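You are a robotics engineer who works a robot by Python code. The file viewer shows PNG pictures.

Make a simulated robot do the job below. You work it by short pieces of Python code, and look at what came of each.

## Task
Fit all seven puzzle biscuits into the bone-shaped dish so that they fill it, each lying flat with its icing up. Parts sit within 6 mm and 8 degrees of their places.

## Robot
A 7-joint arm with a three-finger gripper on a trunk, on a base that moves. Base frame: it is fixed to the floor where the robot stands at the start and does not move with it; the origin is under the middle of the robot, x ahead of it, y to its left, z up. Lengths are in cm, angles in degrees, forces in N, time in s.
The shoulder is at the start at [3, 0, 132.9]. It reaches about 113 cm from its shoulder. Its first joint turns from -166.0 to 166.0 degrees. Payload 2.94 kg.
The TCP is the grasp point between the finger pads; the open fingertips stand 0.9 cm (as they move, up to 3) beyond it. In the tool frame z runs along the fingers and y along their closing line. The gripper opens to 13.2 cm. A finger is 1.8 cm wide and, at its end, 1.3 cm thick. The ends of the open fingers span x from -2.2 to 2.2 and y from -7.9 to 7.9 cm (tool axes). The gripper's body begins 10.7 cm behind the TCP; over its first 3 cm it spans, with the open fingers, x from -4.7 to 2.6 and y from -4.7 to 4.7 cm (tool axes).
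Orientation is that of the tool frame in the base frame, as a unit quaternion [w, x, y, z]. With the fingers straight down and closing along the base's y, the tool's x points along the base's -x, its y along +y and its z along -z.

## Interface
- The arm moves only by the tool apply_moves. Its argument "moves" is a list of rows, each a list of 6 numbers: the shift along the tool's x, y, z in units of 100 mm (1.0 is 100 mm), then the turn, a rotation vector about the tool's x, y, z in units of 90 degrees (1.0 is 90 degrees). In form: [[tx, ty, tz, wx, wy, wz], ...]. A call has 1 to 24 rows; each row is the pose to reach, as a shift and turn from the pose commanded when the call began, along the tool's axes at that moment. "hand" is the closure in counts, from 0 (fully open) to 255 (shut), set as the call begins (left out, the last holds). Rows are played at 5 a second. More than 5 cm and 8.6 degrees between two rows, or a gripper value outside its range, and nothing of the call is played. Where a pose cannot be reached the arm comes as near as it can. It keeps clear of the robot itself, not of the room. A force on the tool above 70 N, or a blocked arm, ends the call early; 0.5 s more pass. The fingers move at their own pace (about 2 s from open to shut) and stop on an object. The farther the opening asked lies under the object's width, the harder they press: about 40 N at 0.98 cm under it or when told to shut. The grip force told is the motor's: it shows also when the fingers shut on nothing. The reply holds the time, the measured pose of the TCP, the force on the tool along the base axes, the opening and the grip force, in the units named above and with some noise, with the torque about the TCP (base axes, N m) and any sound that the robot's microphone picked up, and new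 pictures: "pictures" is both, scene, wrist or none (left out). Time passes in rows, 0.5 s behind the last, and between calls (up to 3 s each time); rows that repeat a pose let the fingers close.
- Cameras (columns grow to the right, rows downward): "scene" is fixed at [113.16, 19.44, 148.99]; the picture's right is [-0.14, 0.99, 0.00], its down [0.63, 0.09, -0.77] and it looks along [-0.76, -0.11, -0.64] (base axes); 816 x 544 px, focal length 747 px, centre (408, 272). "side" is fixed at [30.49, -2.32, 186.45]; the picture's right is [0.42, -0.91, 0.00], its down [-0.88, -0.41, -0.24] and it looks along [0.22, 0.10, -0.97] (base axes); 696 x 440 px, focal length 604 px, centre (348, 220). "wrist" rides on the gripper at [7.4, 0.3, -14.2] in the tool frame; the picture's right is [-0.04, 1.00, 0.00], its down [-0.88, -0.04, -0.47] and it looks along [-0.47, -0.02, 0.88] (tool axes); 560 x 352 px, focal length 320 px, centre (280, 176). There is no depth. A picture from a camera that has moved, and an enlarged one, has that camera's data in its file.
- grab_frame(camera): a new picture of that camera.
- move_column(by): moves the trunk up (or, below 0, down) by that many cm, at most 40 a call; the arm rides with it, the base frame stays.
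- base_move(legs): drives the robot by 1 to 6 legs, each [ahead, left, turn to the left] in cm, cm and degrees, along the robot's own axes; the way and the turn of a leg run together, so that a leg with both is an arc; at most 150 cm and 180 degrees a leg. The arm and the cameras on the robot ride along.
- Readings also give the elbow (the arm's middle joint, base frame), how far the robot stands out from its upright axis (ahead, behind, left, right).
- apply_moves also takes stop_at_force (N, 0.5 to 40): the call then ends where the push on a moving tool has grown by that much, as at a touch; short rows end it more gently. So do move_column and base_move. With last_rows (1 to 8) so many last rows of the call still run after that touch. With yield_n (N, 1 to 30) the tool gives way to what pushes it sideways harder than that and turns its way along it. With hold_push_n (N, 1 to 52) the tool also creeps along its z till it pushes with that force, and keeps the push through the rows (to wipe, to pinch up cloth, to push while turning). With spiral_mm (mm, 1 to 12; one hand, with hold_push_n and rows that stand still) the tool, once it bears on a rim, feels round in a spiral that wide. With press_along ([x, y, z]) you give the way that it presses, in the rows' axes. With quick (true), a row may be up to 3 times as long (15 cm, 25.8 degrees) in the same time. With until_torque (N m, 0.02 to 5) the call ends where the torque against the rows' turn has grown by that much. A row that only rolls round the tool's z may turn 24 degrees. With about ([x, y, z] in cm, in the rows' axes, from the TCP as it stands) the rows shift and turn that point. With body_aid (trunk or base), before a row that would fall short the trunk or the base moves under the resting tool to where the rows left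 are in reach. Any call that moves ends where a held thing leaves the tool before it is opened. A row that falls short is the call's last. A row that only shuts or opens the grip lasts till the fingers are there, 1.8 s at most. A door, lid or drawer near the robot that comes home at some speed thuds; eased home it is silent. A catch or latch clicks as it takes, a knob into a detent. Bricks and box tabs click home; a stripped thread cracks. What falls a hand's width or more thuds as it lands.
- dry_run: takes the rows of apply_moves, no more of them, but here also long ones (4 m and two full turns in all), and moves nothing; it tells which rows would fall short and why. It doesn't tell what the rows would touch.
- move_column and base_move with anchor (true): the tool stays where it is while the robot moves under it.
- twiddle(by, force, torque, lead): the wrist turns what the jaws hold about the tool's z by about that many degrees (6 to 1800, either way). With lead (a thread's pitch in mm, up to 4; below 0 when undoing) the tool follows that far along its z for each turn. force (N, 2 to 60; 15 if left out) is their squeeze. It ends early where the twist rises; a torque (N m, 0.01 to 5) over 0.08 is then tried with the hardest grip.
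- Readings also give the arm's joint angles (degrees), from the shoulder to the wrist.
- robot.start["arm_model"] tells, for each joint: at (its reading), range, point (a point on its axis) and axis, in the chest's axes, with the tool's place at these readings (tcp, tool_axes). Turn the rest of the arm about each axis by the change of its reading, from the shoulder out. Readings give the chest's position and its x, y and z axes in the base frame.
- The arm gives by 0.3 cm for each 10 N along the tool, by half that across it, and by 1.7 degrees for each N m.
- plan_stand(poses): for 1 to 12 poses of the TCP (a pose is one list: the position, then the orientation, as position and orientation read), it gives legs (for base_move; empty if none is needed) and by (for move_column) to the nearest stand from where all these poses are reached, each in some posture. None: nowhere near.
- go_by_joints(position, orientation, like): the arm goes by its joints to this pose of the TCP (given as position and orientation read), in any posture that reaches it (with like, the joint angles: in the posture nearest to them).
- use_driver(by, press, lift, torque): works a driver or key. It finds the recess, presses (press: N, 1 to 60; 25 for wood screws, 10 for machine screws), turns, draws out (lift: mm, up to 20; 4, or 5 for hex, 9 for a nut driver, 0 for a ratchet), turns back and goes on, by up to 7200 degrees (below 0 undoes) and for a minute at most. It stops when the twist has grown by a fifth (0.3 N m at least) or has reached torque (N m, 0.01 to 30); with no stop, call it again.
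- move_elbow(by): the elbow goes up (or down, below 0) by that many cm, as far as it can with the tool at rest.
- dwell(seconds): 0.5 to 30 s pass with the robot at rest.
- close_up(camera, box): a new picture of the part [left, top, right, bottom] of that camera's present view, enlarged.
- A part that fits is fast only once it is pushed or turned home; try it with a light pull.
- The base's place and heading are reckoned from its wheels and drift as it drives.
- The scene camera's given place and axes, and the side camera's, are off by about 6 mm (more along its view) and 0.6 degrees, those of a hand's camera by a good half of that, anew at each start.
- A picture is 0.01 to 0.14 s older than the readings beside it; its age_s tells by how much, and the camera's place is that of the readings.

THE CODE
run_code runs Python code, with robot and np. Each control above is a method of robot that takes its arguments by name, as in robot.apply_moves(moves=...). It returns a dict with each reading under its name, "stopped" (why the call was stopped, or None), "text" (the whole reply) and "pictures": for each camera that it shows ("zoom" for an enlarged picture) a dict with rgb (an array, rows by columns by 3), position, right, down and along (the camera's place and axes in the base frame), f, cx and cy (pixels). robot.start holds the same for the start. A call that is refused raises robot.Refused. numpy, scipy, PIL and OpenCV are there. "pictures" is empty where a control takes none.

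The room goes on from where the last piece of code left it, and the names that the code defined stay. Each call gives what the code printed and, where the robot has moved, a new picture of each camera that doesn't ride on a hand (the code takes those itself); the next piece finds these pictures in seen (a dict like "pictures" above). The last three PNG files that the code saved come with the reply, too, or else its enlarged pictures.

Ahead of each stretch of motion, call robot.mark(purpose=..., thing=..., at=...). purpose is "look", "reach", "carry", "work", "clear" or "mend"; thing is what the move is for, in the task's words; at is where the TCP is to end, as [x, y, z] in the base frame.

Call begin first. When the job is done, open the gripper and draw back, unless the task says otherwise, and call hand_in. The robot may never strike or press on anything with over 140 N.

Request:
begin()

```text
The code runs in /workdir/runs/start0.
time: 0.0
position: [48.67, -22.63, 112.35]
orientation: [0.0, 0.0, 1.0, 0.0]
force: [-0.1, 0.1, 0.1]
ft_torque: [-0.01, 0.01, -0.03]
width: 13.22
finger_force: 0.0
joint angles: [26.4, 8.4, 33.4, 99.2, 0.1, 38.9, -26.5]
elbow: [22.05, -9.41, 168.91]
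trunk travel left (down, up): [-39.3, 14.7]
robot x, y, heading: [-0.1, -0.07, 0.0]
stands out: [55.3, 27.0, 27.2, 31.4]
chest position: [0.6, -0.12, 132.72]
chest axes: [[1.0, 0.0, -0.0039], [0.0, 1.0, 0.0007], [0.0039, -0.0007, 1.0]]
at 0 s; pictures: scene, side
```

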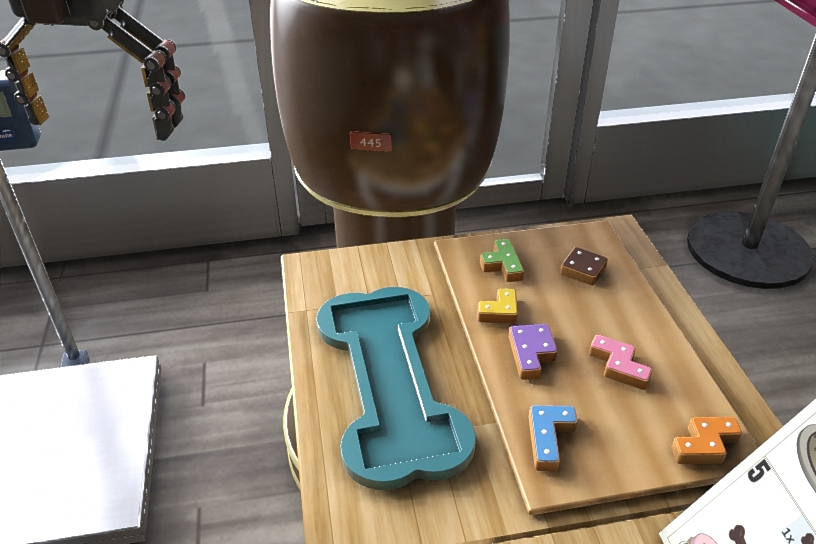

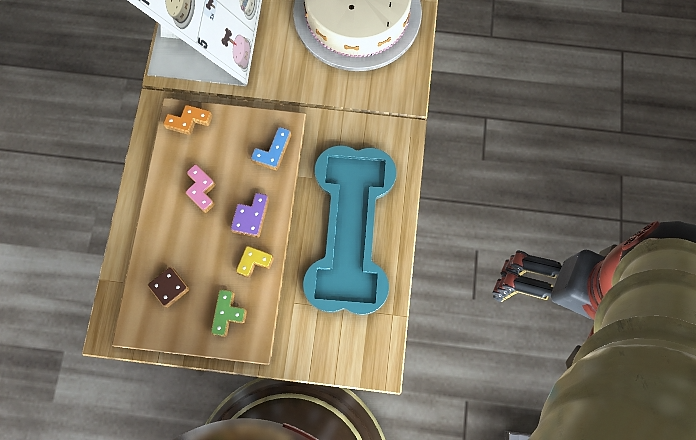

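```python
print(robot.start.keys())
for k,v in robot.start.items():
    if k!='pictures': print(k, v)
for k,v in robot.start['pictures'].items():
    print(k,{a:b for a,b in v.items() if a!='rgb'})
from PIL import Image
z1=robot.close_up(camera='side',box=[290,130,410,330])
z2=robot.close_up(camera='side',box=[140,90,310,250])
z3=robot.close_up(camera='side',box=[130,185,300,345])
for z in (z1,z2,z3):
    p=z['pictures']['zoom'];print(p['rgb'].shape,{a:b for a,b in p.items() if a!='rgb'})
```

```text
dict_keys(['stopped', 'text', 'time', 'position', 'orientation', 'force', 'ft_torque', 'width', 'finger_force', 'joint angles', 'elbow', 'trunk travel left (down, up)', 'robot x, y, heading', 'stands out', 'chest position', 'chest axes', 'pictures', 'arm_model'])
stopped None
text time: 0.0
position: [48.67, -22.63, 112.35]
orientation: [0.0, 0.0, 1.0, 0.0]
force: [-0.1, 0.1, 0.1]
ft_torque: [-0.01, 0.01, -0.03]
width: 13.22
finger_force: 0.0
joint angles: [26.4, 8.4, 33.4, 99.2, 0.1, 38.9, -26.5]
elbow: [22.05, -9.41, 168.91]
trunk travel left (down, up): [-39.3, 14.7]
robot x, y, heading: [-0.1, -0.07, 0.0]
stands out: [55.3, 27.0, 27.2, 31.4]
chest position: [0.6, -0.12, 132.72]
chest axes: [[1.0, 0.0, -0.0039], [0.0, 1.0, 0.0007], [0.0039, -0.0007, 1.0]]
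time 0.0
position [48.67, -22.63, 112.35]
orientation [0.0, 0.0, 1.0, 0.0]
force [-0.1, 0.1, 0.1]
ft_torque [-0.01, 0.01, -0.03]
width 13.22
finger_force 0.0
joint angles [26.4, 8.4, 33.4, 99.2, 0.1, 38.9, -26.5]
elbow [22.05, -9.41, 168.91]
trunk travel left (down, up) [-39.3, 14.7]
robot x, y, heading [-0.1, -0.07, 0.0]
stands out [55.3, 27.0, 27.2, 31.4]
chest position [0.6, -0.12, 132.72]
chest axes [[1.0, 0.0, -0.0039], [0.0, 1.0, 0.0007], [0.0039, -0.0007, 1.0]]
arm_model {'at': [26.44, 8.37, 33.43, 99.15, 0.12, 38.88, -26.55], 'range': [[-164.0, 164.0], [-84.0, 118.0], [-26.0, 95.0], [2.0, 147.0], [-164.0, 164.0], [-115.0, 115.0], [-172.0, 172.0]], 'point': [[2.55, 0.08, -17.68], [2.48, 0.09, 0.12], [5.31, -1.34, 22.25], [21.38, -9.35, 36.22], [31.75, -14.5, 28.62], [47.66, -22.38, 6.88], [47.71, -22.39, -0.12]], 'axis': [[0.0039, -0.0007, -1.0], [0.4453, 0.8954, 0.0011], [0.4453, 0.8954, 0.0011], [0.4453, 0.8954, 0.0011], [0.567, -0.281, -0.7743], [0.4468, 0.8946, 0.0024], [0.007, -0.0008, -1.0]], 'slides': [False, False, False, False, False, False, False], 'tcp': [47.85, -22.41, -19.92], 'tool_axes': [[-1.0, -0.0001, -0.007], [-0.0001, 1.0, -0.0008], [0.007, -0.0008, -1.0]]}
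scene {'position': array([113.16,  19.44, 148.99]), 'right': array([-0.1391,  0.9903,  0.    ]), 'down': array([ 0.6313,  0.0887, -0.7704]), 'along': array([-0.7629, -0.1072, -0.6375]), 'f': 747.3, 'cx': 408.0, 'cy': 272.0, 'age_s': 0.041}
wrist {'position': array([ 41.31, -22.27, 126.4 ]), 'right': array([ 4.300e-02,  9.991e-01, -1.000e-04]), 'down': array([ 0.8787, -0.0377,  0.476 ]), 'along': array([ 0.4755, -0.0205, -0.8794]), 'f': 320.3, 'cx': 280.0, 'cy': 176.0, 'age_s': 0.037}
side {'position': array([ 30.49,  -2.32, 186.45]), 'right': array([ 0.4201, -0.9075,  0.    ]), 'down': array([-0.8807, -0.4077, -0.2411]), 'along': array([ 0.2188,  0.1013, -0.9705]), 'f': 604.4, 'cx': 348.0, 'cy': 220.0, 'age_s': 0.048}
(440, 696, 3) {'position': array([ 30.49,  -2.32, 186.45]), 'right': array([ 0.4201, -0.9075,  0.    ]), 'down': array([-0.8807, -0.4077, -0.2411]), 'along': array([ 0.2188,  0.1013, -0.9705]), 'f': 1329.8, 'cx': 343.6, 'cy': 198.0, 'age_s': 0.048}
(440, 696, 3) {'position': array([ 30.49,  -2.32, 186.45]), 'right': array([ 0.4201, -0.9075,  0.    ]), 'down': array([-0.8807, -0.4077, -0.2411]), 'along': array([ 0.2188,  0.1013, -0.9705]), 'f': 1662.2, 'cx': 686.2, 'cy': 357.5, 'age_s': 0.048}
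(440, 696, 3) {'position': array([ 30.49,  -2.32, 186.45]), 'right': array([ 0.4201, -0.9075,  0.    ]), 'down': array([-0.8807, -0.4077, -0.2411]), 'along': array([ 0.2188,  0.1013, -0.9705]), 'f': 1662.2, 'cx': 713.8, 'cy': 96.2, 'age_s': 0.048}
at 0 s; pictures: 002_zoom.png, 003_zoom.png, 004_zoom.png
```

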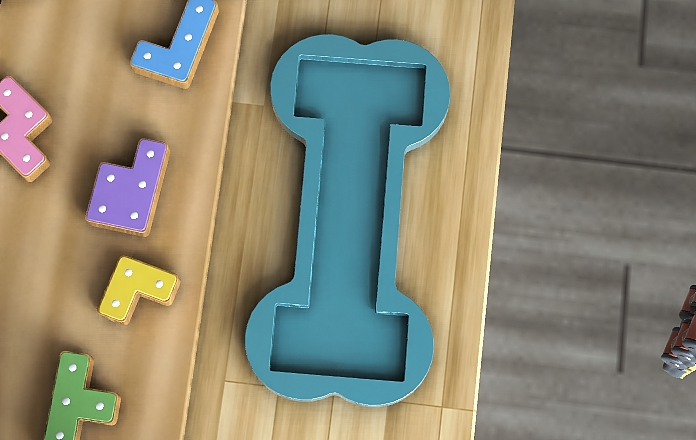

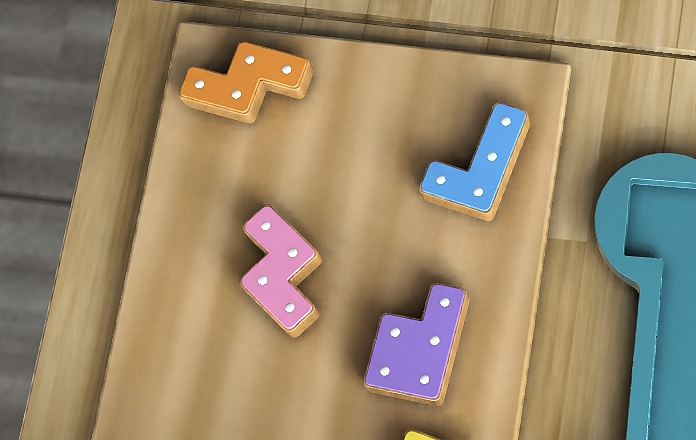

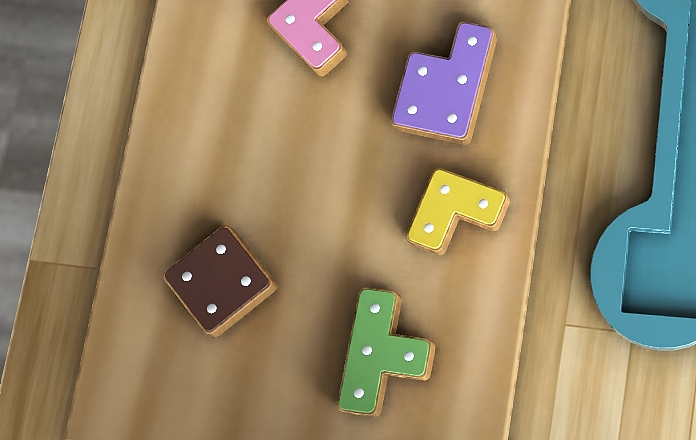

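```python
import os,cv2
def save(p,n): Image.fromarray(p['rgb'] if isinstance(p,dict) else p).save(n)
Z={}
def zoom(cam,box,name=None):
    p=robot.close_up(camera=cam,box=box)['pictures']['zoom']
    if name: Z[name]=p; save(p,name+'.png')
    return p
zoom('scene',[300,275,490,500],'sc_dish')
zoom('scene',[460,225,670,395],'sc_a')
zoom('scene',[510,320,760,485],'sc_b')
print(os.listdir('.'))
```

```text
['now.json', '.link', 'sc_b.png', '.new', 'sc_dish.png', '.mark', '.shown', 'printed.txt', 'pics', 'sc_a.png']
at 0 s; pictures: sc_dish.png, sc_a.png, sc_b.png
```

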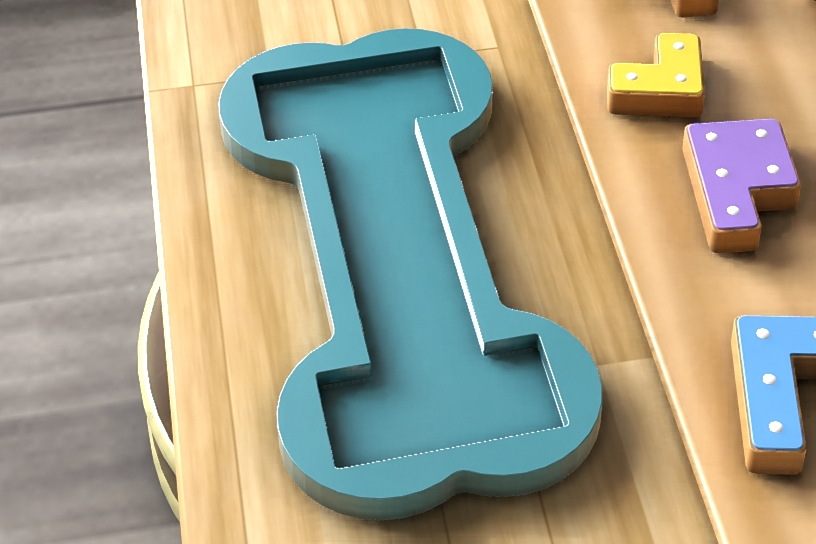

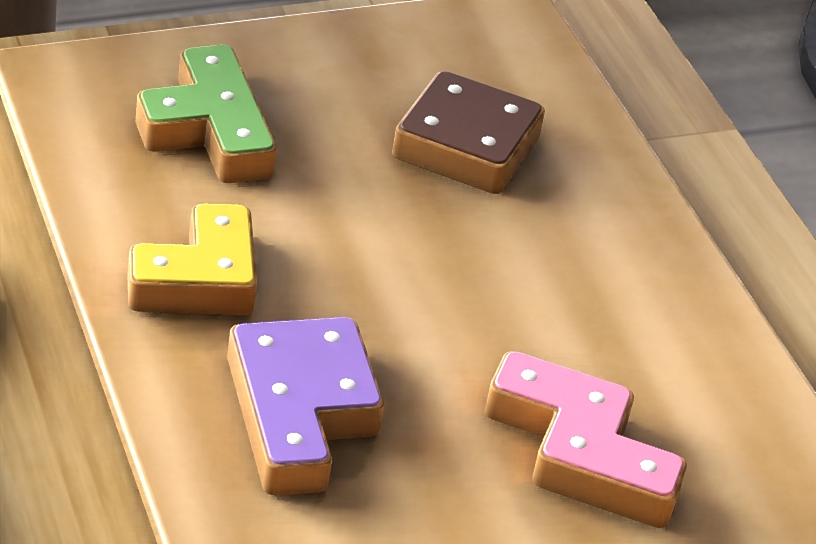

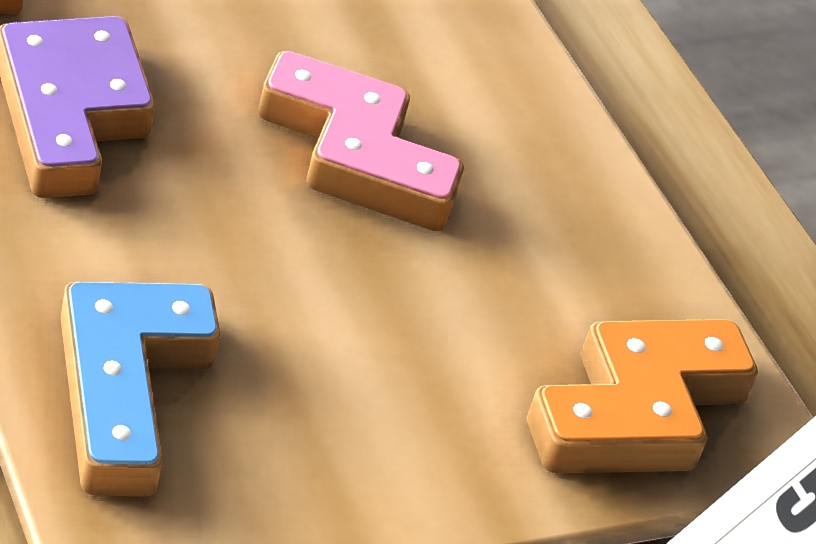

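```python
zoom('scene',[0,0,230,155],'sc_grip')
zoom('side',[480,225,620,325],'si_grip')
w=robot.grab_frame(camera='wrist')['pictures']['wrist']; save(w,'w0.png')
```

```text
at 0 s; pictures: sc_grip.png, si_grip.png, w0.png
```

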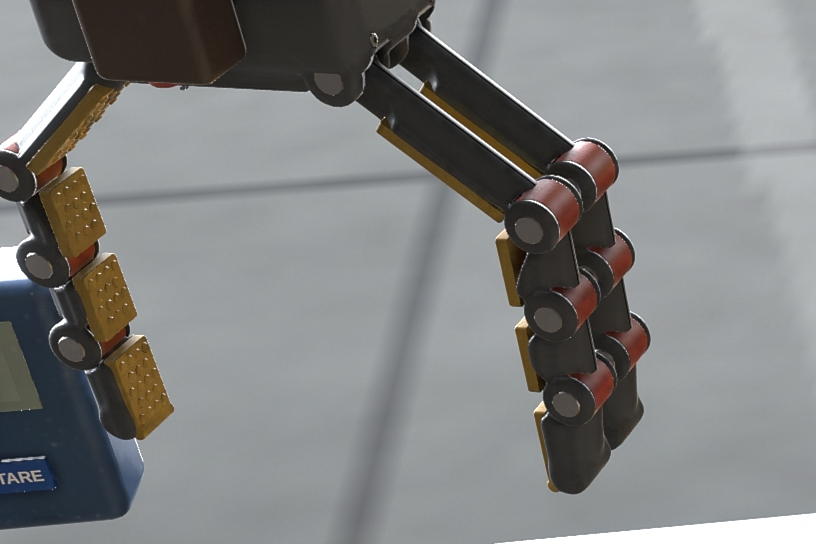

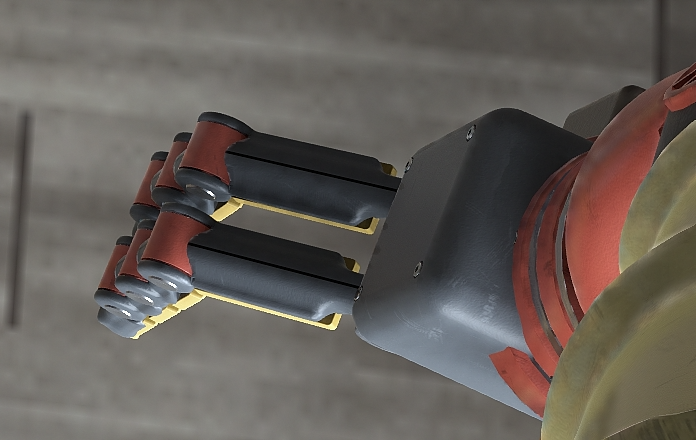

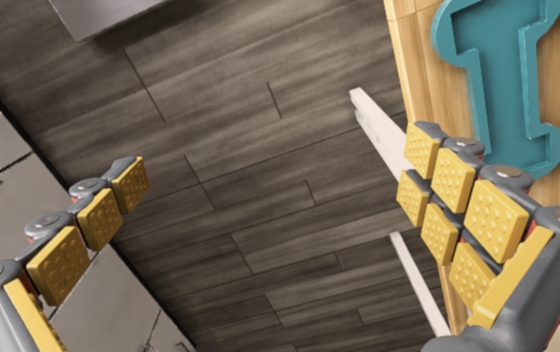

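```python
from scipy import ndimage as ndi
from scipy.spatial.transform import Rotation as R
from scipy.optimize import least_squares
CAM={k:{a:b for a,b in v.items() if a!='rgb'} for k,v in robot.start['pictures'].items()}
def ray(p,u,v):
    d=p['along']+p['right']*(u-p['cx'])/p['f']+p['down']*(v-p['cy'])/p['f']
    return np.array(p['position'],float),d/np.linalg.norm(d)
def proj(p,X):
    d=np.asarray(X,float)-p['position']
    z=d@p['along']
    return np.stack([p['cx']+p['f']*(d@p['right'])/z,p['cy']+p['f']*(d@p['down'])/z],-1)
def onz(p,u,v,z):
    o,d=ray(p,u,v); return o+d*(z-o[2])/d[2]
def tri(rs):
    A=np.zeros((3,3));b=np.zeros(3)
    for o,d in rs:
        M=np.eye(3)-np.outer(d,d);A+=M;b+=M@o
    X=np.linalg.solve(A,b)
    return X,[np.linalg.norm(np.cross(X-o,d)) for o,d in rs]
def tofull(p,cam,u,v):
    c=CAM[cam]; return np.array([c['cx']+(u-p['cx'])*c['f']/p['f'],c['cy']+(v-p['cy'])*c['f']/p['f']])
Z['si_dish']=z1['pictures']['zoom'];Z['si_a']=z2['pictures']['zoom'];Z['si_b']=z3['pictures']['zoom']
dots={
'green':(('sc_a',[(212,60),(227,96),(243,132),(169,102)]),('si_b',[(359,393),(367,350),(375,308),(408,356)])),
'brown':(('sc_a',[(455,89),(511,108),(488,141),(431,120)]),('si_b',[(211,308),(186,276),(220,249),(246,281)])),
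'yellow':(('sc_a',[(222,221),(225,263),(160,261)]),('si_b',[(429,228),(444,189),(483,203)])),
'purple':(('sc_a',[(265,341),(331,336),(279,388),(347,383),(294,438)]),('si_b',[(452,118),(412,110),(462,79),(422,71),(472,41)])),
'pink':(('sc_a',[(528,375),(596,397),(577,442),(648,466)]),('si_a',[(290,308),(262,281),(292,253),(265,226)])),
'blue':(('sc_b',[(180,307),(103,306),(112,367),(121,432)]),('si_a',[(441,180),(478,191),(492,157),(506,121)])),
'orange':(('sc_b',[(713,343),(635,345),(661,409),(582,410)]),('si_a',[(199,84),(236,94),(249,60),(287,70)])),
}
P3={}
for n,((a,pa),(b,pb)) in dots.items():
    L=[]
    for qa,qb in zip(pa,pb):
        X,e=tri([ray(Z[a],*qa),ray(Z[b],*qb)]);L.append(X);print(n,X.round(2),np.round(e,2))
    P3[n]=np.array(L); print(np.linalg.norm(np.diff(P3[n],axis=0),axis=1).round(2))
dsc=[(254,74),(442,46),(462,110),(416,119),(485,342),(539,333),(569,425),(336,468),(317,373),(368,364),(316,135),(266,141)]
dsi=[(404,381),(270,370),(274,305),(309,307),(324,119),(293,116),(298,55),(426,65),(422,125),(390,124),(377,312),(409,315)]
D3=[]
for qa,qb in zip(dsc,dsi):
    X,e=tri([ray(Z['sc_dish'],*qa),ray(Z['si_dish'],*qb)]);D3.append(X);print(X.round(2),np.round(e,2))
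D3=np.array(D3);print(np.linalg.norm(D3-np.roll(D3,-1,0),axis=1).round(2))
```

```text
green [27.57 20.66 84.1 ] [0.54 0.54]
green [30.08 21.42 84.1 ] [0.53 0.53]
green [32.56 22.18 84.15] [0.55 0.55]
green [30.8  18.96 84.08] [0.51 0.51]
[2.62 2.59 3.66]
brown [28.34 31.3  84.19] [0.52 0.52]
brown [29.43 33.64 84.25] [0.52 0.52]
brown [31.79 32.57 84.19] [0.51 0.51]
brown [30.71 30.17 84.21] [0.54 0.54]
[2.59 2.59 2.63]
yellow [38.38 21.48 84.06] [0.57 0.57]
yellow [40.97 21.72 84.11] [0.55 0.55]
yellow [41.2  19.12 84.09] [0.56 0.56]
[2.6  2.62]
purple [45.26 23.39 84.08] [0.58 0.58]
purple [44.66 25.92 84.12] [0.58 0.58]
purple [47.79 23.97 84.12] [0.59 0.59]
purple [47.2  26.52 84.15] [0.59 0.59]
purple [50.31 24.55 84.1 ] [0.61 0.61]
[2.6  3.69 2.62 3.68]
pink [45.85 33.33 84.16] [0.61 0.61]
pink [46.69 35.81 84.17] [0.6 0.6]
pink [49.16 34.93 84.18] [0.59 0.59]
pink [50.05 37.4  84.19] [0.6 0.6]
[2.61 2.62 2.62]
blue [57.63 28.55 84.1 ] [0.65 0.65]
blue [57.95 25.99 84.12] [0.63 0.63]
blue [60.46 26.26 84.04] [0.66 0.66]
blue [63.09 26.54 84.08] [0.67 0.67]
[2.58 2.53 2.65]
orange [56.93 46.05 84.32] [0.64 0.64]
orange [57.33 43.5  84.28] [0.64 0.64]
orange [59.85 43.92 84.2 ] [0.65 0.65]
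orange [60.27 41.33 84.21] [0.69 0.69]
[2.59 2.56 2.63]
[42.38 -1.32 82.81] [0.61 0.61]
[38.81  8.51 82.89] [0.63 0.63]
[43.58 10.35 82.74] [0.53 0.53]
[44.58  7.9  82.68] [0.65 0.65]
[59.1  13.36 82.8 ] [0.63 0.63]
[58.26 15.78 82.84] [0.65 0.65]
[63.23 17.64 82.77] [0.61 0.61]
[66.84  7.72 82.68] [0.65 0.65]
[61.94  5.92 82.79] [0.66 0.66]
[60.99  8.23 82.67] [0.55 0.55]
[46.45  2.87 82.65] [0.64 0.64]
[47.29  0.42 82.7 ] [0.59 0.59]
[10.46  5.12  2.64 15.51  2.56  5.3  10.56  5.22  2.5  15.5   2.58  5.21]
at 0 s; pictures: none, as the robot has not moved
```

```python
zoom('scene',[500,395,620,475],'sc_blue')
zoom('scene',[340,395,476,495],'sc_dish2')
zoom('scene',[310,280,440,360],'sc_dish1')
# tiling
ax=(D3[7]-D3[0]+D3[6]-D3[1])[:2];ax/=np.linalg.norm(ax);print('dish angle',np.degrees(np.arctan2(ax[1],ax[0])))
SH={};ANG={}
for n,P in P3.items():
    d=(P[1]-P[0])[:2];a=np.arctan2(d[1],d[0]);ANG[n]=a
    Rm=np.array([[np.cos(a),np.sin(a)],[-np.sin(a),np.cos(a)]])
    SH[n]=np.round((P[:,:2]-P[0,:2])@Rm.T/2.6).astype(int);print(n,np.degrees(a).round(1),SH[n].tolist())
cells={(i,j) for i in range(10) for j in range(4) if i<2 or i>7 or j in(1,2)}
def rot(s,k):
    for _ in range(k): s=np.stack([-s[:,1],s[:,0]],1)
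    return s
sols=[]
def solve(free,left,cur):
    if not free: sols.append(dict(cur));return
    c=min(free)
    for n in left:
        seen_=set()
        for k in range(4):
            s=rot(SH[n],k); m=min(map(tuple,s)); t=s-m+c
            fs=frozenset(map(tuple,t.tolist()))
            if fs in seen_: continue
            seen_.add(fs)
            if fs<=free: solve(free-fs,left-{n},cur+[(n,(k,t))])
solve(frozenset(cells),set(SH),[])
print(len(sols))
L={'green':'G','brown':'B','yellow':'Y','purple':'P','pink':'K','blue':'L','orange':'O'}
for si,s in enumerate(sols):
    g=[['.']*10 for _ in range(4)]
    for n,(k,t) in s.items():
        for i,j in t: g[3-j][i]=L[n]
    print(si,{n:int((20+90*k-np.degrees(ANG[n])+180)%360-180) for n,(k,t) in s.items()});print('\n'.join(' '.join(r) for r in g))
```

```text
dish angle 20.392688343864265
green 16.9 [[0, 0], [1, 0], [2, 0], [1, -1]]
brown 65.1 [[0, 0], [1, 0], [1, -1], [0, -1]]
yellow 5.3 [[0, 0], [1, 0], [1, -1]]
purple 103.2 [[0, 0], [1, 0], [0, -1], [1, -1], [0, -2]]
pink 71.2 [[0, 0], [1, 0], [1, -1], [2, -1]]
blue -82.9 [[0, 0], [1, 0], [1, 1], [1, 2]]
orange -81.0 [[0, 0], [1, 0], [1, 1], [2, 1]]
2
0 {'brown': -45, 'purple': 6, 'orange': 101, 'green': -176, 'pink': -51, 'blue': 102, 'yellow': 104}
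P P . . . . . . Y Y
P P P O O G K K Y L
B B O O G G G K K L
B B . . . . . . L L
1 {'yellow': -75, 'blue': -77, 'pink': -51, 'green': 3, 'orange': 101, 'purple': -173, 'brown': -45}
L L . . . . . . B B
L K K G G G O O B B
L Y K K G O O P P P
Y Y . . . . . . P P
at 0 s; pictures: sc_blue.png, sc_dish2.png, sc_dish1.png
```

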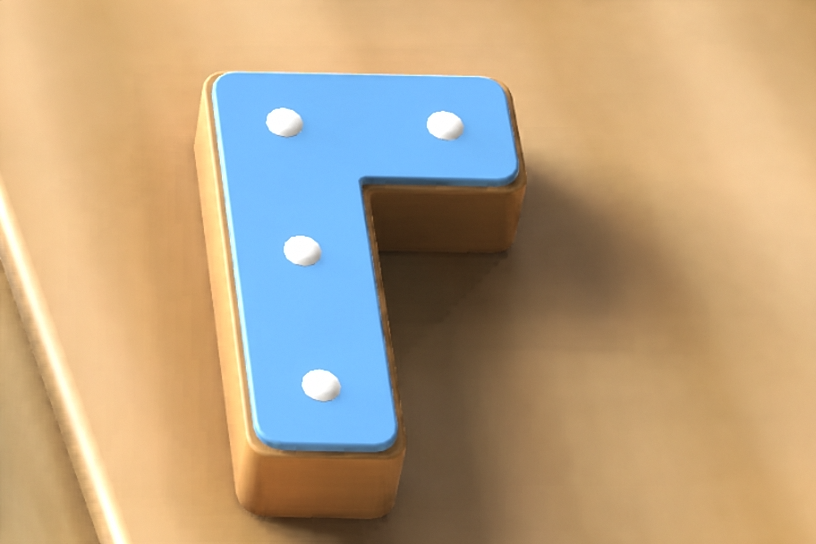

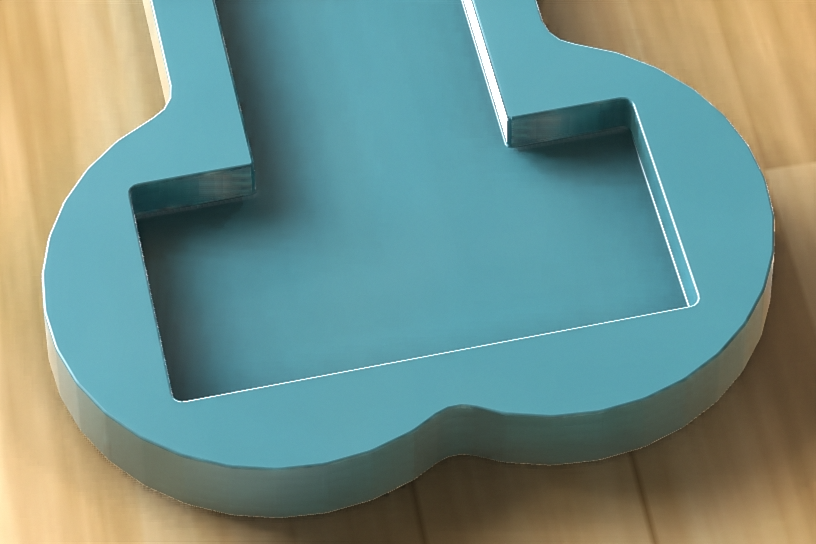

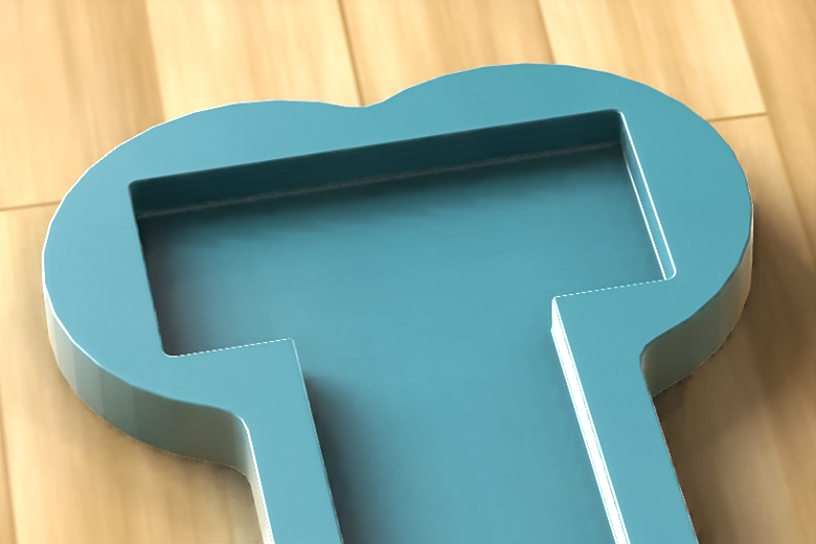

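```python
def height(p,top,bot,ztop):
    X=onz(p,*top,ztop)
    f=lambda h: proj(p,X-[0,0,h[0]])[1]-bot[1]
    h=least_squares(f,[1.]).x[0]; return X.round(2),round(h,2),proj(p,X-[0,0,h]).round(0)
p=Z['sc_blue']
print('biscuit',height(p,(325,455),(320,519),83.85), height(p,(440,188),(435,252),83.85))
a=onz(p,240,420,83.85);b=onz(p,404,420,83.85);print('w',np.linalg.norm(a-b))
a=onz(p,270,70,83.85);b=onz(p,328,458,83.85);print('l',np.linalg.norm(a-b))
a=onz(p,200,120,83.85);b=onz(p,520,125,83.85);print('w2',np.linalg.norm(a-b))
p=Z['sc_dish2']
print('depth',height(p,(251,163),(254,191),82.75),height(p,(509,118),(509,147),82.75),height(p,(462,406),(462,455),82.75))
c=[onz(p,*q,82.75) for q in [(128,186),(251,163),(509,118),(632,96),(702,304),(174,403)]]
print(np.round(c,2),np.linalg.norm(np.diff(c+[c[0]],axis=0),axis=1))
zoom('side',[100,0,440,140],'si_sign')
zoom('scene',[600,370,816,544],'sc_sign')
zoom('wrist',[400,0,560,190],'w_dish0')
```

```text
biscuit (array([64.03, 27.3 , 83.85]), np.float64(1.64), array([312., 519.])) (array([58.54, 29.16, 83.85]), np.float64(1.63), array([427., 252.]))
w 2.5390737523206237
l 7.699109585934002
w2 5.2251373556890295
depth (array([60.82,  8.84, 82.75]), np.float64(0.9), array([252., 191.])) (array([58.92, 13.93, 82.75]), np.float64(0.93), array([508., 147.])) (array([66.09, 13.88, 82.75]), np.float64(1.6), array([461., 455.]))
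[[61.75  6.45 82.75]
 [60.82  8.84 82.75]
 [58.92 13.93 82.75]
 [57.99 16.4  82.75]
 [63.04 18.28 82.75]
 [66.8   8.34 82.75]] [ 2.55789069  5.43683341  2.63746152  5.39631959 10.62342322  5.38865712]
at 0 s; pictures: si_sign.png, sc_sign.png, w_dish0.png
```

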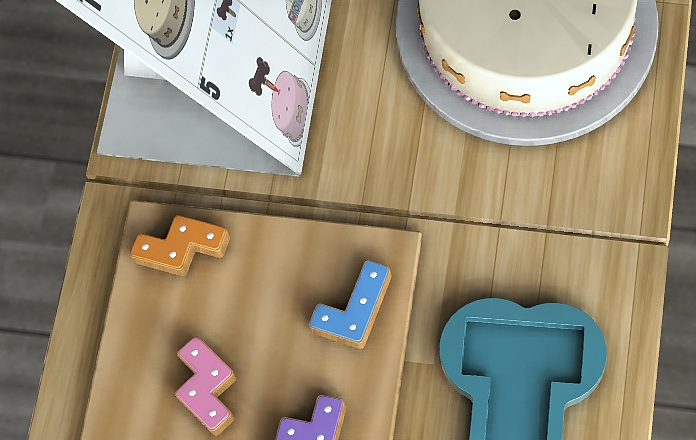

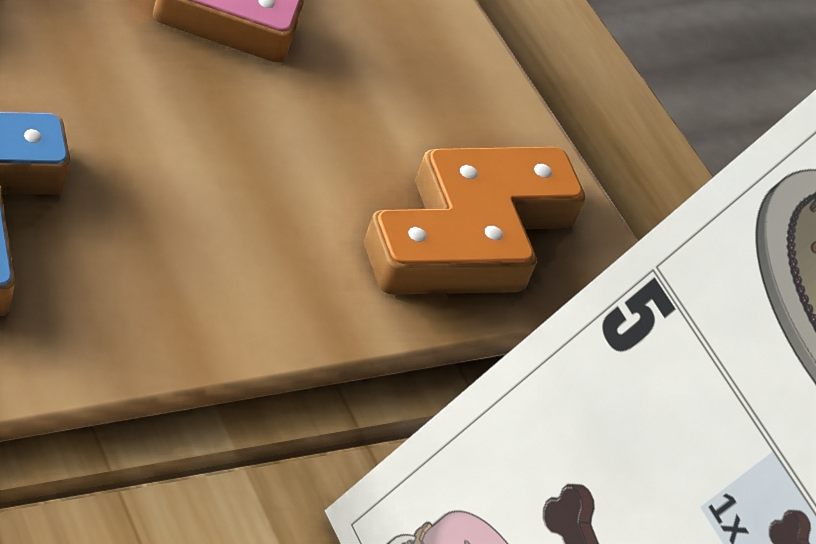

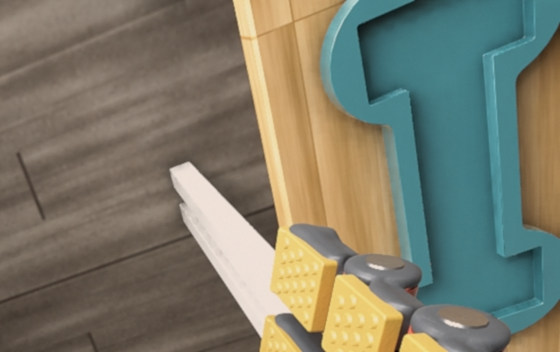

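```python
for a,b in [((325,513),(301,174)),((640,315),(209,88)),((657,270),(191,93))]:
    print(tri([ray(Z['sc_sign'],*a),ray(Z['si_sign'],*b)]))
print('cake plate near edge',onz(Z['si_sign'],520,143,81.5),'sign base',onz(Z['si_sign'],98,155,81.5),onz(Z['si_sign'],332,0,81.5))
R0=R.from_quat([0,1,0,0])
def Rt(psi): return R.from_euler('z',psi,degrees=True)*R0
def q_of(Rr): x,y,z,w=Rr.as_quat(); return [w,x,y,z]
def R_of(q): return R.from_quat([q[1],q[2],q[3],q[0]])
poses={'Ypick':([40,20.4,86],5),'Yplace':([42,2,85.5],-70),'Kpick':([48,35.4,86],71),'Lpick':([57.8,27.3,86],187),'Lpl':([42,8,85.5],110),'Opick':([58.6,43.7,86],99),'Gpick':([30.4,20.2,86],17),'Ppick':([45,26,86],103),'Ppl':([64,8,85.5],-70),'Bpick':([30,32,86],-25)}
print(robot.plan_stand(poses=[list(p)+q_of(Rt(a)) for p,a in poses.values()]))
cmdP=np.array(robot.start['position']);cmdR=R_of(robot.start['orientation'])
def row(P,Rr,P0=None,R0_=None):
    P0=cmdP if P0 is None else P0; R0_=cmdR if R0_ is None else R0_
    return list(R0_.inv().apply(np.array(P,float)-P0)/10)+list((R0_.inv()*Rr).as_rotvec(degrees=True)/90)
for n,(p,a) in poses.items():
    r=robot.dry_run(moves=[row([45,5,100],Rt(a/2)),row(np.array(p)+[0,0,8],Rt(a)),row(p,Rt(a))]);print(n,r['text'])
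```

```text
(array([69.90081554, 37.66077197, 81.91433657]), [np.float64(0.7074354258571565), np.float64(0.7074354258571425)])
(array([69.55090811, 44.08690749, 93.05119246]), [np.float64(0.683554176463431), np.float64(0.6835541764634463)])
(array([68.26845652, 44.81417543, 93.58582424]), [np.float64(0.5429312249050071), np.float64(0.5429312249050006)])
cake plate near edge [81.40688138 19.9895644  81.5       ] sign base [63.82312824 55.05942981 81.5       ] [87.52665321 42.68980897 81.5       ]
{'stopped': None, 'text': 'legs: [[0.0, 7.5, 0.0]]\nby: 0.0', 'legs': [[0.0, 7.5, 0.0]], 'by': 0.0, 'pictures': {}}
Ypick every row is in reach
Yplace every row is in reach
Kpick every row is in reach
Lpick would fall short: row 2, 3 (row 2: joint 7 at its end (1 is at the shoulder); short by 2.5 cm and 25.0 degrees; another posture of the arm reaches the last pose; with body_aid the robot looks for a place from which the rows are in reach)
Lpl every row is in reach
Opick every row is in reach
Gpick every row is in reach
Ppick every row is in reach
Ppl every row is in reach
Bpick every row is in reach
at 0 s; pictures: scene, side
```

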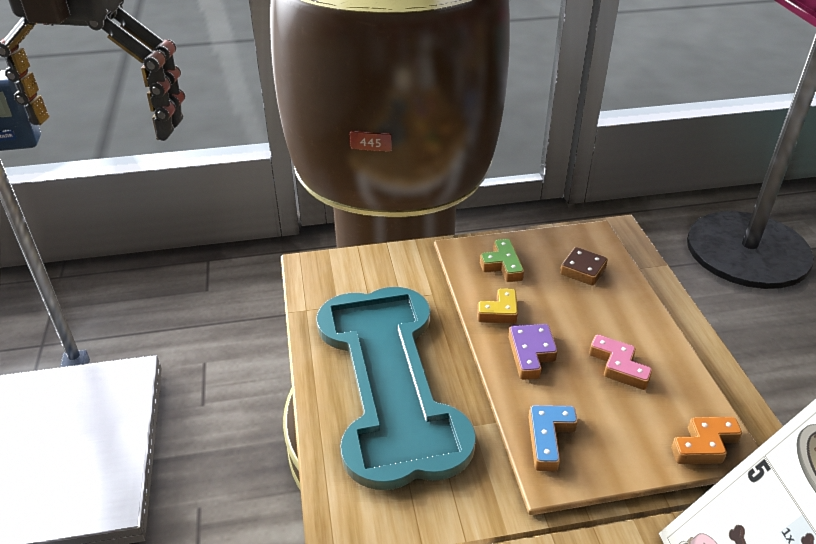

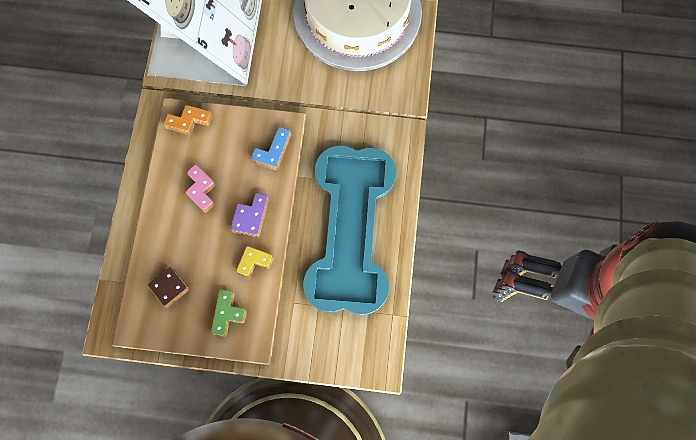

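```python
SIZE={'scene':(816,544),'side':(696,440),'wrist':(560,352)}
def zoom_at(cam,uv,k):
    W,H=SIZE[cam];w=W/k;h=H/k
    l=int(round(np.clip(uv[0]-w/2,0,W-w)));t=int(round(np.clip(uv[1]-h/2,0,H-h)))
    p=robot.close_up(camera=cam,box=[l,t,min(W,l+int(round(w))),min(H,t+int(round(h)))])['pictures']['zoom'];p['cam']=cam
    return p
def find_dot(p,uv,rad,search=2.5):
    im=p['rgb'].astype(np.float32);H,W=im.shape[:2]
    r=int(rad*(search+1.5))+2
    u,v=int(uv[0]),int(uv[1])
    if not(0<=u<W and 0<=v<H): return None
    x0,x1,y0,y1=max(0,u-r),min(W,u+r),max(0,v-r),min(H,v+r)
    s=cv2.GaussianBlur(im[y0:y1,x0:x1],(0,0),max(0.6,rad/14))
    r2=int(rad*2.5)
    bg=np.median(im[max(0,v-r2):v+r2,max(0,u-r2):u+r2].reshape(-1,3),0)
    ch=int(np.argmin(bg)); g=s.min(2)
    hi=np.percentile(g,99.5)
    if hi-bg[ch]<25: return None
    m=g>bg[ch]+0.3*(hi-bg[ch])
    sat=(s.max(2)-s.min(2))/(s.max(2)+1);bs=(bg.max()-bg.min())/(bg.max()+1)
    if bg.max()>130: m=(sat<0.6*bs)&(s.max(2)>110)
    m=ndi.binary_fill_holes(ndi.binary_opening(m,iterations=max(1,int(rad/6))))
    lab,n=ndi.label(m);best=None
    for i in range(1,n+1):
        ys,xs=np.nonzero(lab==i);A=len(xs)
        if not(0.4*np.pi*rad**2<A<1.5*np.pi*rad**2): continue
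        if xs.min()==0 or ys.min()==0 or xs.max()==m.shape[1]-1 or ys.max()==m.shape[0]-1: continue
        ev=np.linalg.eigvalsh(np.cov(xs,ys))
        if ev[1]/ev[0]>2.6: continue
        c=np.array([xs.mean()+x0+.5,ys.mean()+y0+.5]);d=np.linalg.norm(c-uv)
        if d<search*rad and(best is None or d<best[0]): best=(d,c,np.sqrt(A/np.pi)/rad)
    return None if best is None else best[1]
def dotrad(p,X): return 0.28*p['f']/((np.asarray(X)-p['position'])@p['along'])
def sheet(ims,name,cols=3,w=400):
    ims=[cv2.resize(i,(w,int(w*2/3)),interpolation=cv2.INTER_AREA) for i in ims]
    while len(ims)%cols: ims.append(np.zeros_like(ims[0]))
    save(np.vstack([np.hstack(ims[i:i+cols]) for i in range(0,len(ims),cols)]),name)
OBS=[]  # (picture, piece state key, dot index, uv)
PIC0={};ims=[]
for n,((a,pa),(b,pb)) in dots.items():
    for cam,zn,pp in(('scene',a,pa),('side',b,pb)):
        full=np.array([tofull(Z[zn],cam,*q) for q in pp])
        p=zoom_at(cam,(full.max(0)+full.min(0))/2,6);PIC0[n,cam]=p
        im=p['rgb'].copy()
        for k,q in enumerate(full):
            uv=np.array([p['cx'],p['cy']])+(q-[CAM[cam]['cx'],CAM[cam]['cy']])*p['f']/CAM[cam]['f']
            rad=dotrad(p,P3[n][k]);c=find_dot(p,uv,rad)
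            if c is None: print('miss',n,cam,k);continue
            OBS.append((p,(n,0),k,c));cv2.circle(im,(int(c[0]),int(c[1])),int(rad*1.3),(255,0,0),2)
        ims.append(im)
sheet(ims,'dots.png',4,330)
DP={'scene':[zoom_at('scene',q,5) for q in[(374,320),(390,380),(408,445)]],'side':[zoom_at('side',q,6) for q in[(355,175),(351,230),(346,285)]]}
ws=[robot.grab_frame(camera='wrist') for _ in range(4)]
print(ws[0].keys(),ws[0]['text'])
for w in ws: print({a:b for a,b in w['pictures']['wrist'].items() if a!='rgb'})
```

```text
dict_keys(['stopped', 'text', 'taken', 'pictures']) taken
{'position': array([ 41.31, -22.27, 126.4 ]), 'right': array([ 4.300e-02,  9.991e-01, -1.000e-04]), 'down': array([ 0.8787, -0.0377,  0.476 ]), 'along': array([ 0.4755, -0.0205, -0.8794]), 'f': 320.3, 'cx': 280.0, 'cy': 176.0, 'age_s': 0.037}
{'position': array([ 41.31, -22.27, 126.4 ]), 'right': array([ 4.300e-02,  9.991e-01, -1.000e-04]), 'down': array([ 0.8787, -0.0377,  0.476 ]), 'along': array([ 0.4755, -0.0205, -0.8794]), 'f': 320.3, 'cx': 280.0, 'cy': 176.0, 'age_s': 0.037}
{'position': array([ 41.31, -22.27, 126.4 ]), 'right': array([ 4.300e-02,  9.991e-01, -1.000e-04]), 'down': array([ 0.8787, -0.0377,  0.476 ]), 'along': array([ 0.4755, -0.0205, -0.8794]), 'f': 320.3, 'cx': 280.0, 'cy': 176.0, 'age_s': 0.037}
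{'position': array([ 41.31, -22.27, 126.4 ]), 'right': array([ 4.300e-02,  9.991e-01, -1.000e-04]), 'down': array([ 0.8787, -0.0377,  0.476 ]), 'along': array([ 0.4755, -0.0205, -0.8794]), 'f': 320.3, 'cx': 280.0, 'cy': 176.0, 'age_s': 0.037}
at 0 s; pictures: dots.png
```

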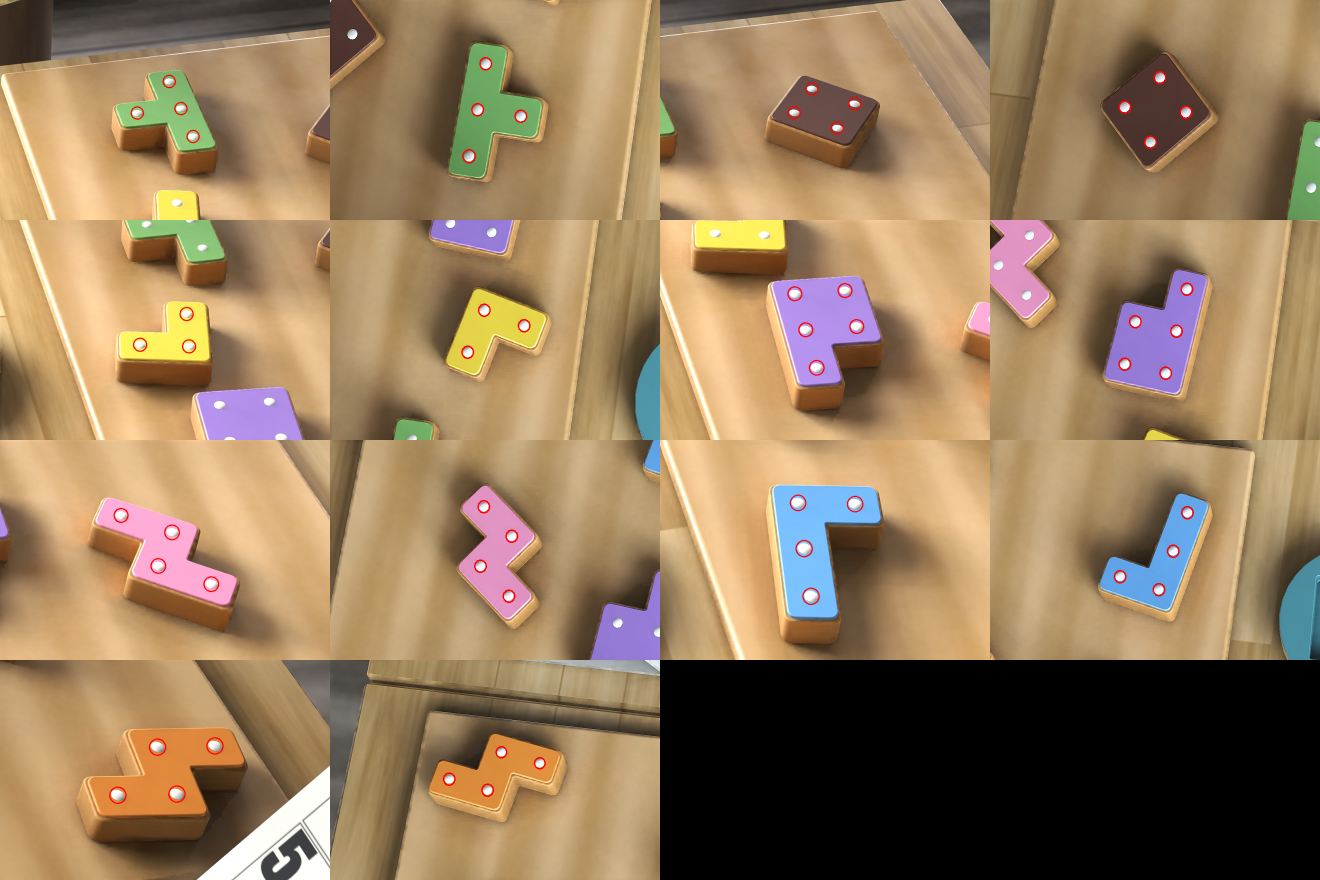

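```python
from math import comb
CMD=np.array([48.67,-22.63,112.35,0.0]);LAST=robot.start;LOG=[]
def meas(r):
    Rr=R_of(r['orientation']);d=(Rr*R0.inv());e=d.as_euler('xyz',degrees=True)
    return np.array(r['position']),e
def show(r):
    P,e=meas(r);z=R_of(r['orientation']).apply([0,0,1])
    print('t',r['time'],'pos',P,'psi',e[2].round(2),'zaxis tilt',np.degrees(z[:2]).round(2),'F',r['force'],'T',r['ft_torque'],'w',r['width'],'ff',r['finger_force'],'stop',r['stopped'],'cmd',CMD.round(2))
    for l in r['text'].split('\n'):
        if 'sound' in l or 'mean' in l: print('  ',l)
def path(ctrl,vmax=3.5,wmax=8.2,ramp=3,nmin=2):
    C=np.array([CMD]+[list(c) for c in ctrl],float);n=len(C)-1
    t=np.linspace(0,1,600);B=sum(comb(n,i)*((1-t)**(n-i)*t**i)[:,None]*C[i] for i in range(n+1))
    d=np.diff(B,axis=0);s=np.r_[0,np.cumsum(np.maximum(np.linalg.norm(d[:,:3],axis=1)/vmax,np.abs(d[:,3])/wmax)+1e-9)]
    N=nmin
    while True:
        k=np.arange(N)+.5;v=np.minimum(1,np.minimum(k,N-k)/ramp)
        if v.sum()>=s[-1]: break
        N+=1
    u=np.cumsum(v)/v.sum()*s[-1]
    return np.stack([np.interp(u,s,B[:,i]) for i in range(4)],1)
def rows_of(W):
    Rc=Rt(CMD[3])
    return [[float(x) for x in Rc.inv().apply(w[:3]-CMD[:3])/10]+[0.,0.,float(-(w[3]-CMD[3])/90)] for w in W]
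def go(W,hold=0,**kw):
    global CMD,LAST
    W=np.array(list(W)+[W[-1]]*hold,float);assert len(W)<=24,len(W)
    r=robot.apply_moves(moves=rows_of(W),**kw)
    CMD=W[-1].copy()
    if r['stopped']:
        P,e=meas(r);CMD[:3]=P;CMD[3]+=(e[2]-CMD[3]+180)%360-180
    LAST=r;LOG.append((CMD.copy(),{k:v for k,v in r.items() if k!='pictures'}));show(r);return r
robot.mark(purpose='reach',thing='yellow biscuit',at=[40.6,20.4,86.0])
W=path([[40,5,101.5,3]]);print(len(W))
r=go(W,hand=118,hold=1,pictures='wrist');print(r['text'])
save(r['pictures']['wrist'],'w1.png')
```

```text
12
t 3.5 pos [ 39.97   5.07 101.73] psi 2.98 zaxis tilt [-0.12  0.11] F [-0.7, 0.0, -0.1] T [0.03, -0.04, 0.0] w 7.08 ff 0.0 stop None cmd [ 40.    5.  101.5   3. ]
time: 3.5
position: [39.97, 5.07, 101.73]
orientation: [-0.001, -0.026, 1.0, 0.001]
force: [-0.7, 0.0, -0.1]
ft_torque: [0.03, -0.04, 0.0]
width: 7.08
finger_force: 0.0
joint angles: [-7.6, 2.9, 45.5, 114.2, 0.8, 17.3, 3.8]
elbow: [23.45, 2.83, 167.04]
joints allow a turn about the tool's z of: [160.0, -170.0]
trunk travel left (down, up): [-39.3, 14.7]
robot x, y, heading: [-0.1, -0.07, 0.0]
stands out: [45.4, 27.0, 27.6, 27.0]
chest position: [0.38, 0.11, 132.66]
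chest axes: [[1.0, 0.0, -0.0034], [0.0, 1.0, -0.0013], [0.0034, 0.0013, 1.0]]
at 4 s; pictures: scene, side, w1.png
```

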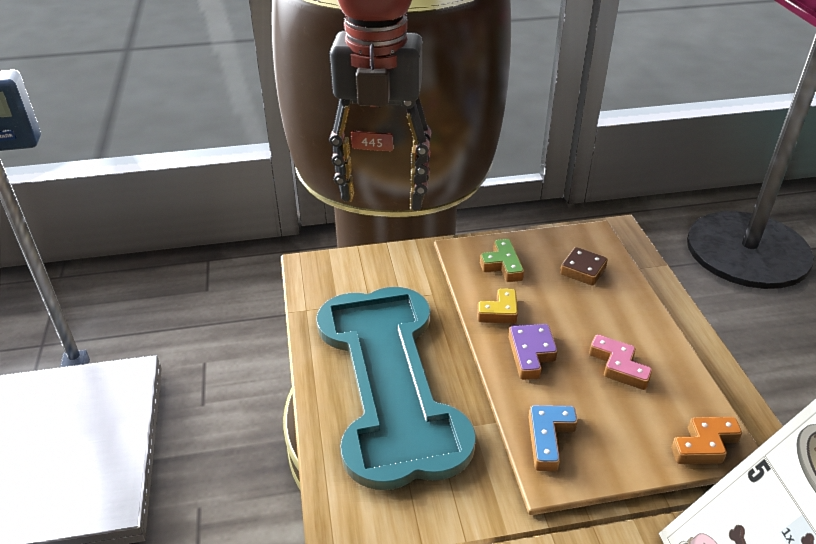

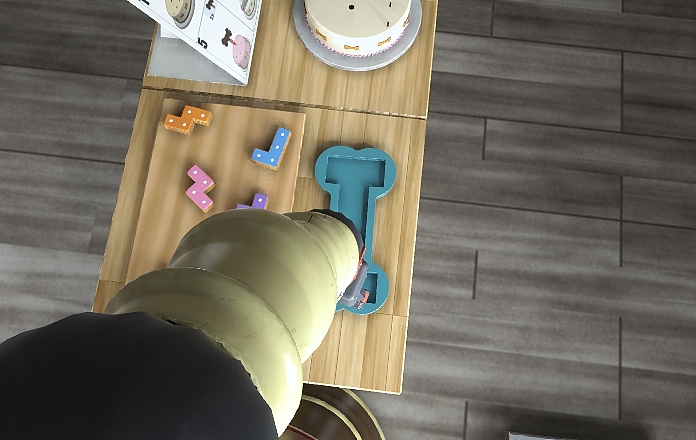

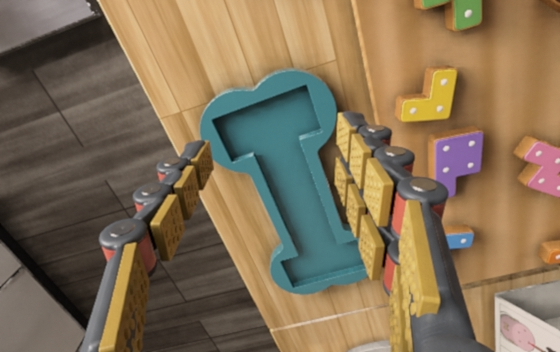

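```python
CAL={'scene':np.zeros(6),'side':np.zeros(6),'wrist':np.zeros(6)}  # shift (cm, camera axes), rotvec (deg, camera axes)
STOPC={}  # per-stop pose noise
def cor(p,cal=None,stopc=None):
    cal=CAL if cal is None else cal; stopc=STOPC if stopc is None else stopc
    c=cal[p['cam']];M=np.stack([p['right'],p['down'],p['along']],1)
    pos=p['position']+M@c[:3];M=M@R.from_rotvec(c[3:],degrees=True).as_matrix()
    if p['cam']=='wrist' and p.get('stop') in stopc:
        s=stopc[p['stop']];Q=R.from_rotvec(s[3:],degrees=True).as_matrix()
        pos=p['tcp']+Q@(pos-p['tcp'])+s[:3];M=Q@M
    q=dict(p);q.update(position=pos,right=M[:,0],down=M[:,1],along=M[:,2]);return q
def tag(p):
    if p['cam']=='wrist': p['stop']=len(LOG);p['tcp']=np.array(LAST['position']);p['quat']=LAST['orientation']
    return p
def full(cam):
    p=robot.grab_frame(camera=cam)['pictures'][cam];p['cam']=cam;return tag(p)
def observe(cam,key,Xs,fp=None,search=3,add=True,kmax=6):
    fp=fp or full(cam);c=cor(fp);W,H=SIZE[cam]
    if ((Xs-c['position'])@c['along']).min()<5: return None,[]
    uv=proj(c,Xs);ok=(uv[:,0]>4)&(uv[:,0]<W-4)&(uv[:,1]>4)&(uv[:,1]<H-4)
    if not ok.any(): return None,[]
    u=uv[ok];m=dotrad(c,Xs[0])*12
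    k=float(np.clip(min(W/(np.ptp(u[:,0])+m),H/(np.ptp(u[:,1])+m)),1.2,kmax))
    p=tag(zoom_at(cam,(u.max(0)+u.min(0))/2,k));c=cor(p);im=p['rgb'].copy();out=[]
    for i in np.nonzero(ok)[0]:
        q=proj(c,Xs[i]);rad=dotrad(c,Xs[i]);d=find_dot(p,q,rad,search)
        cv2.drawMarker(im,(int(q[0]),int(q[1])),(0,0,0),cv2.MARKER_CROSS,8,1)
        if d is None: continue
        out.append((p,key,int(i),d));cv2.circle(im,(int(d[0]),int(d[1])),int(rad*1.3),(255,0,0),2)
    if add: OBS.extend(out)
    return im,out
fp=full('wrist');ims=[]
for n in P3:
    im,o=observe('wrist',(n,0),P3[n],fp,search=4)
    if im is not None: ims.append(im);print(n,[x[2] for x in o])
sheet(ims,'dots.png')
DW=[tag(zoom_at('wrist',q,4)) for q in[(268,125),(320,255)]]
save(np.vstack([cv2.resize(p['rgb'],None,fx=2,fy=2,interpolation=cv2.INTER_CUBIC) for p in DW]),'dw.png')
FT1=zoom_at('scene',(382,180),6);save(FT1,'ft.png')
```

```text
green [2]
yellow [0, 1, 2]
purple [0, 1, 2, 3]
pink [0, 2]
blue [0]
at 4 s; pictures: dots.png, dw.png, ft.png
```

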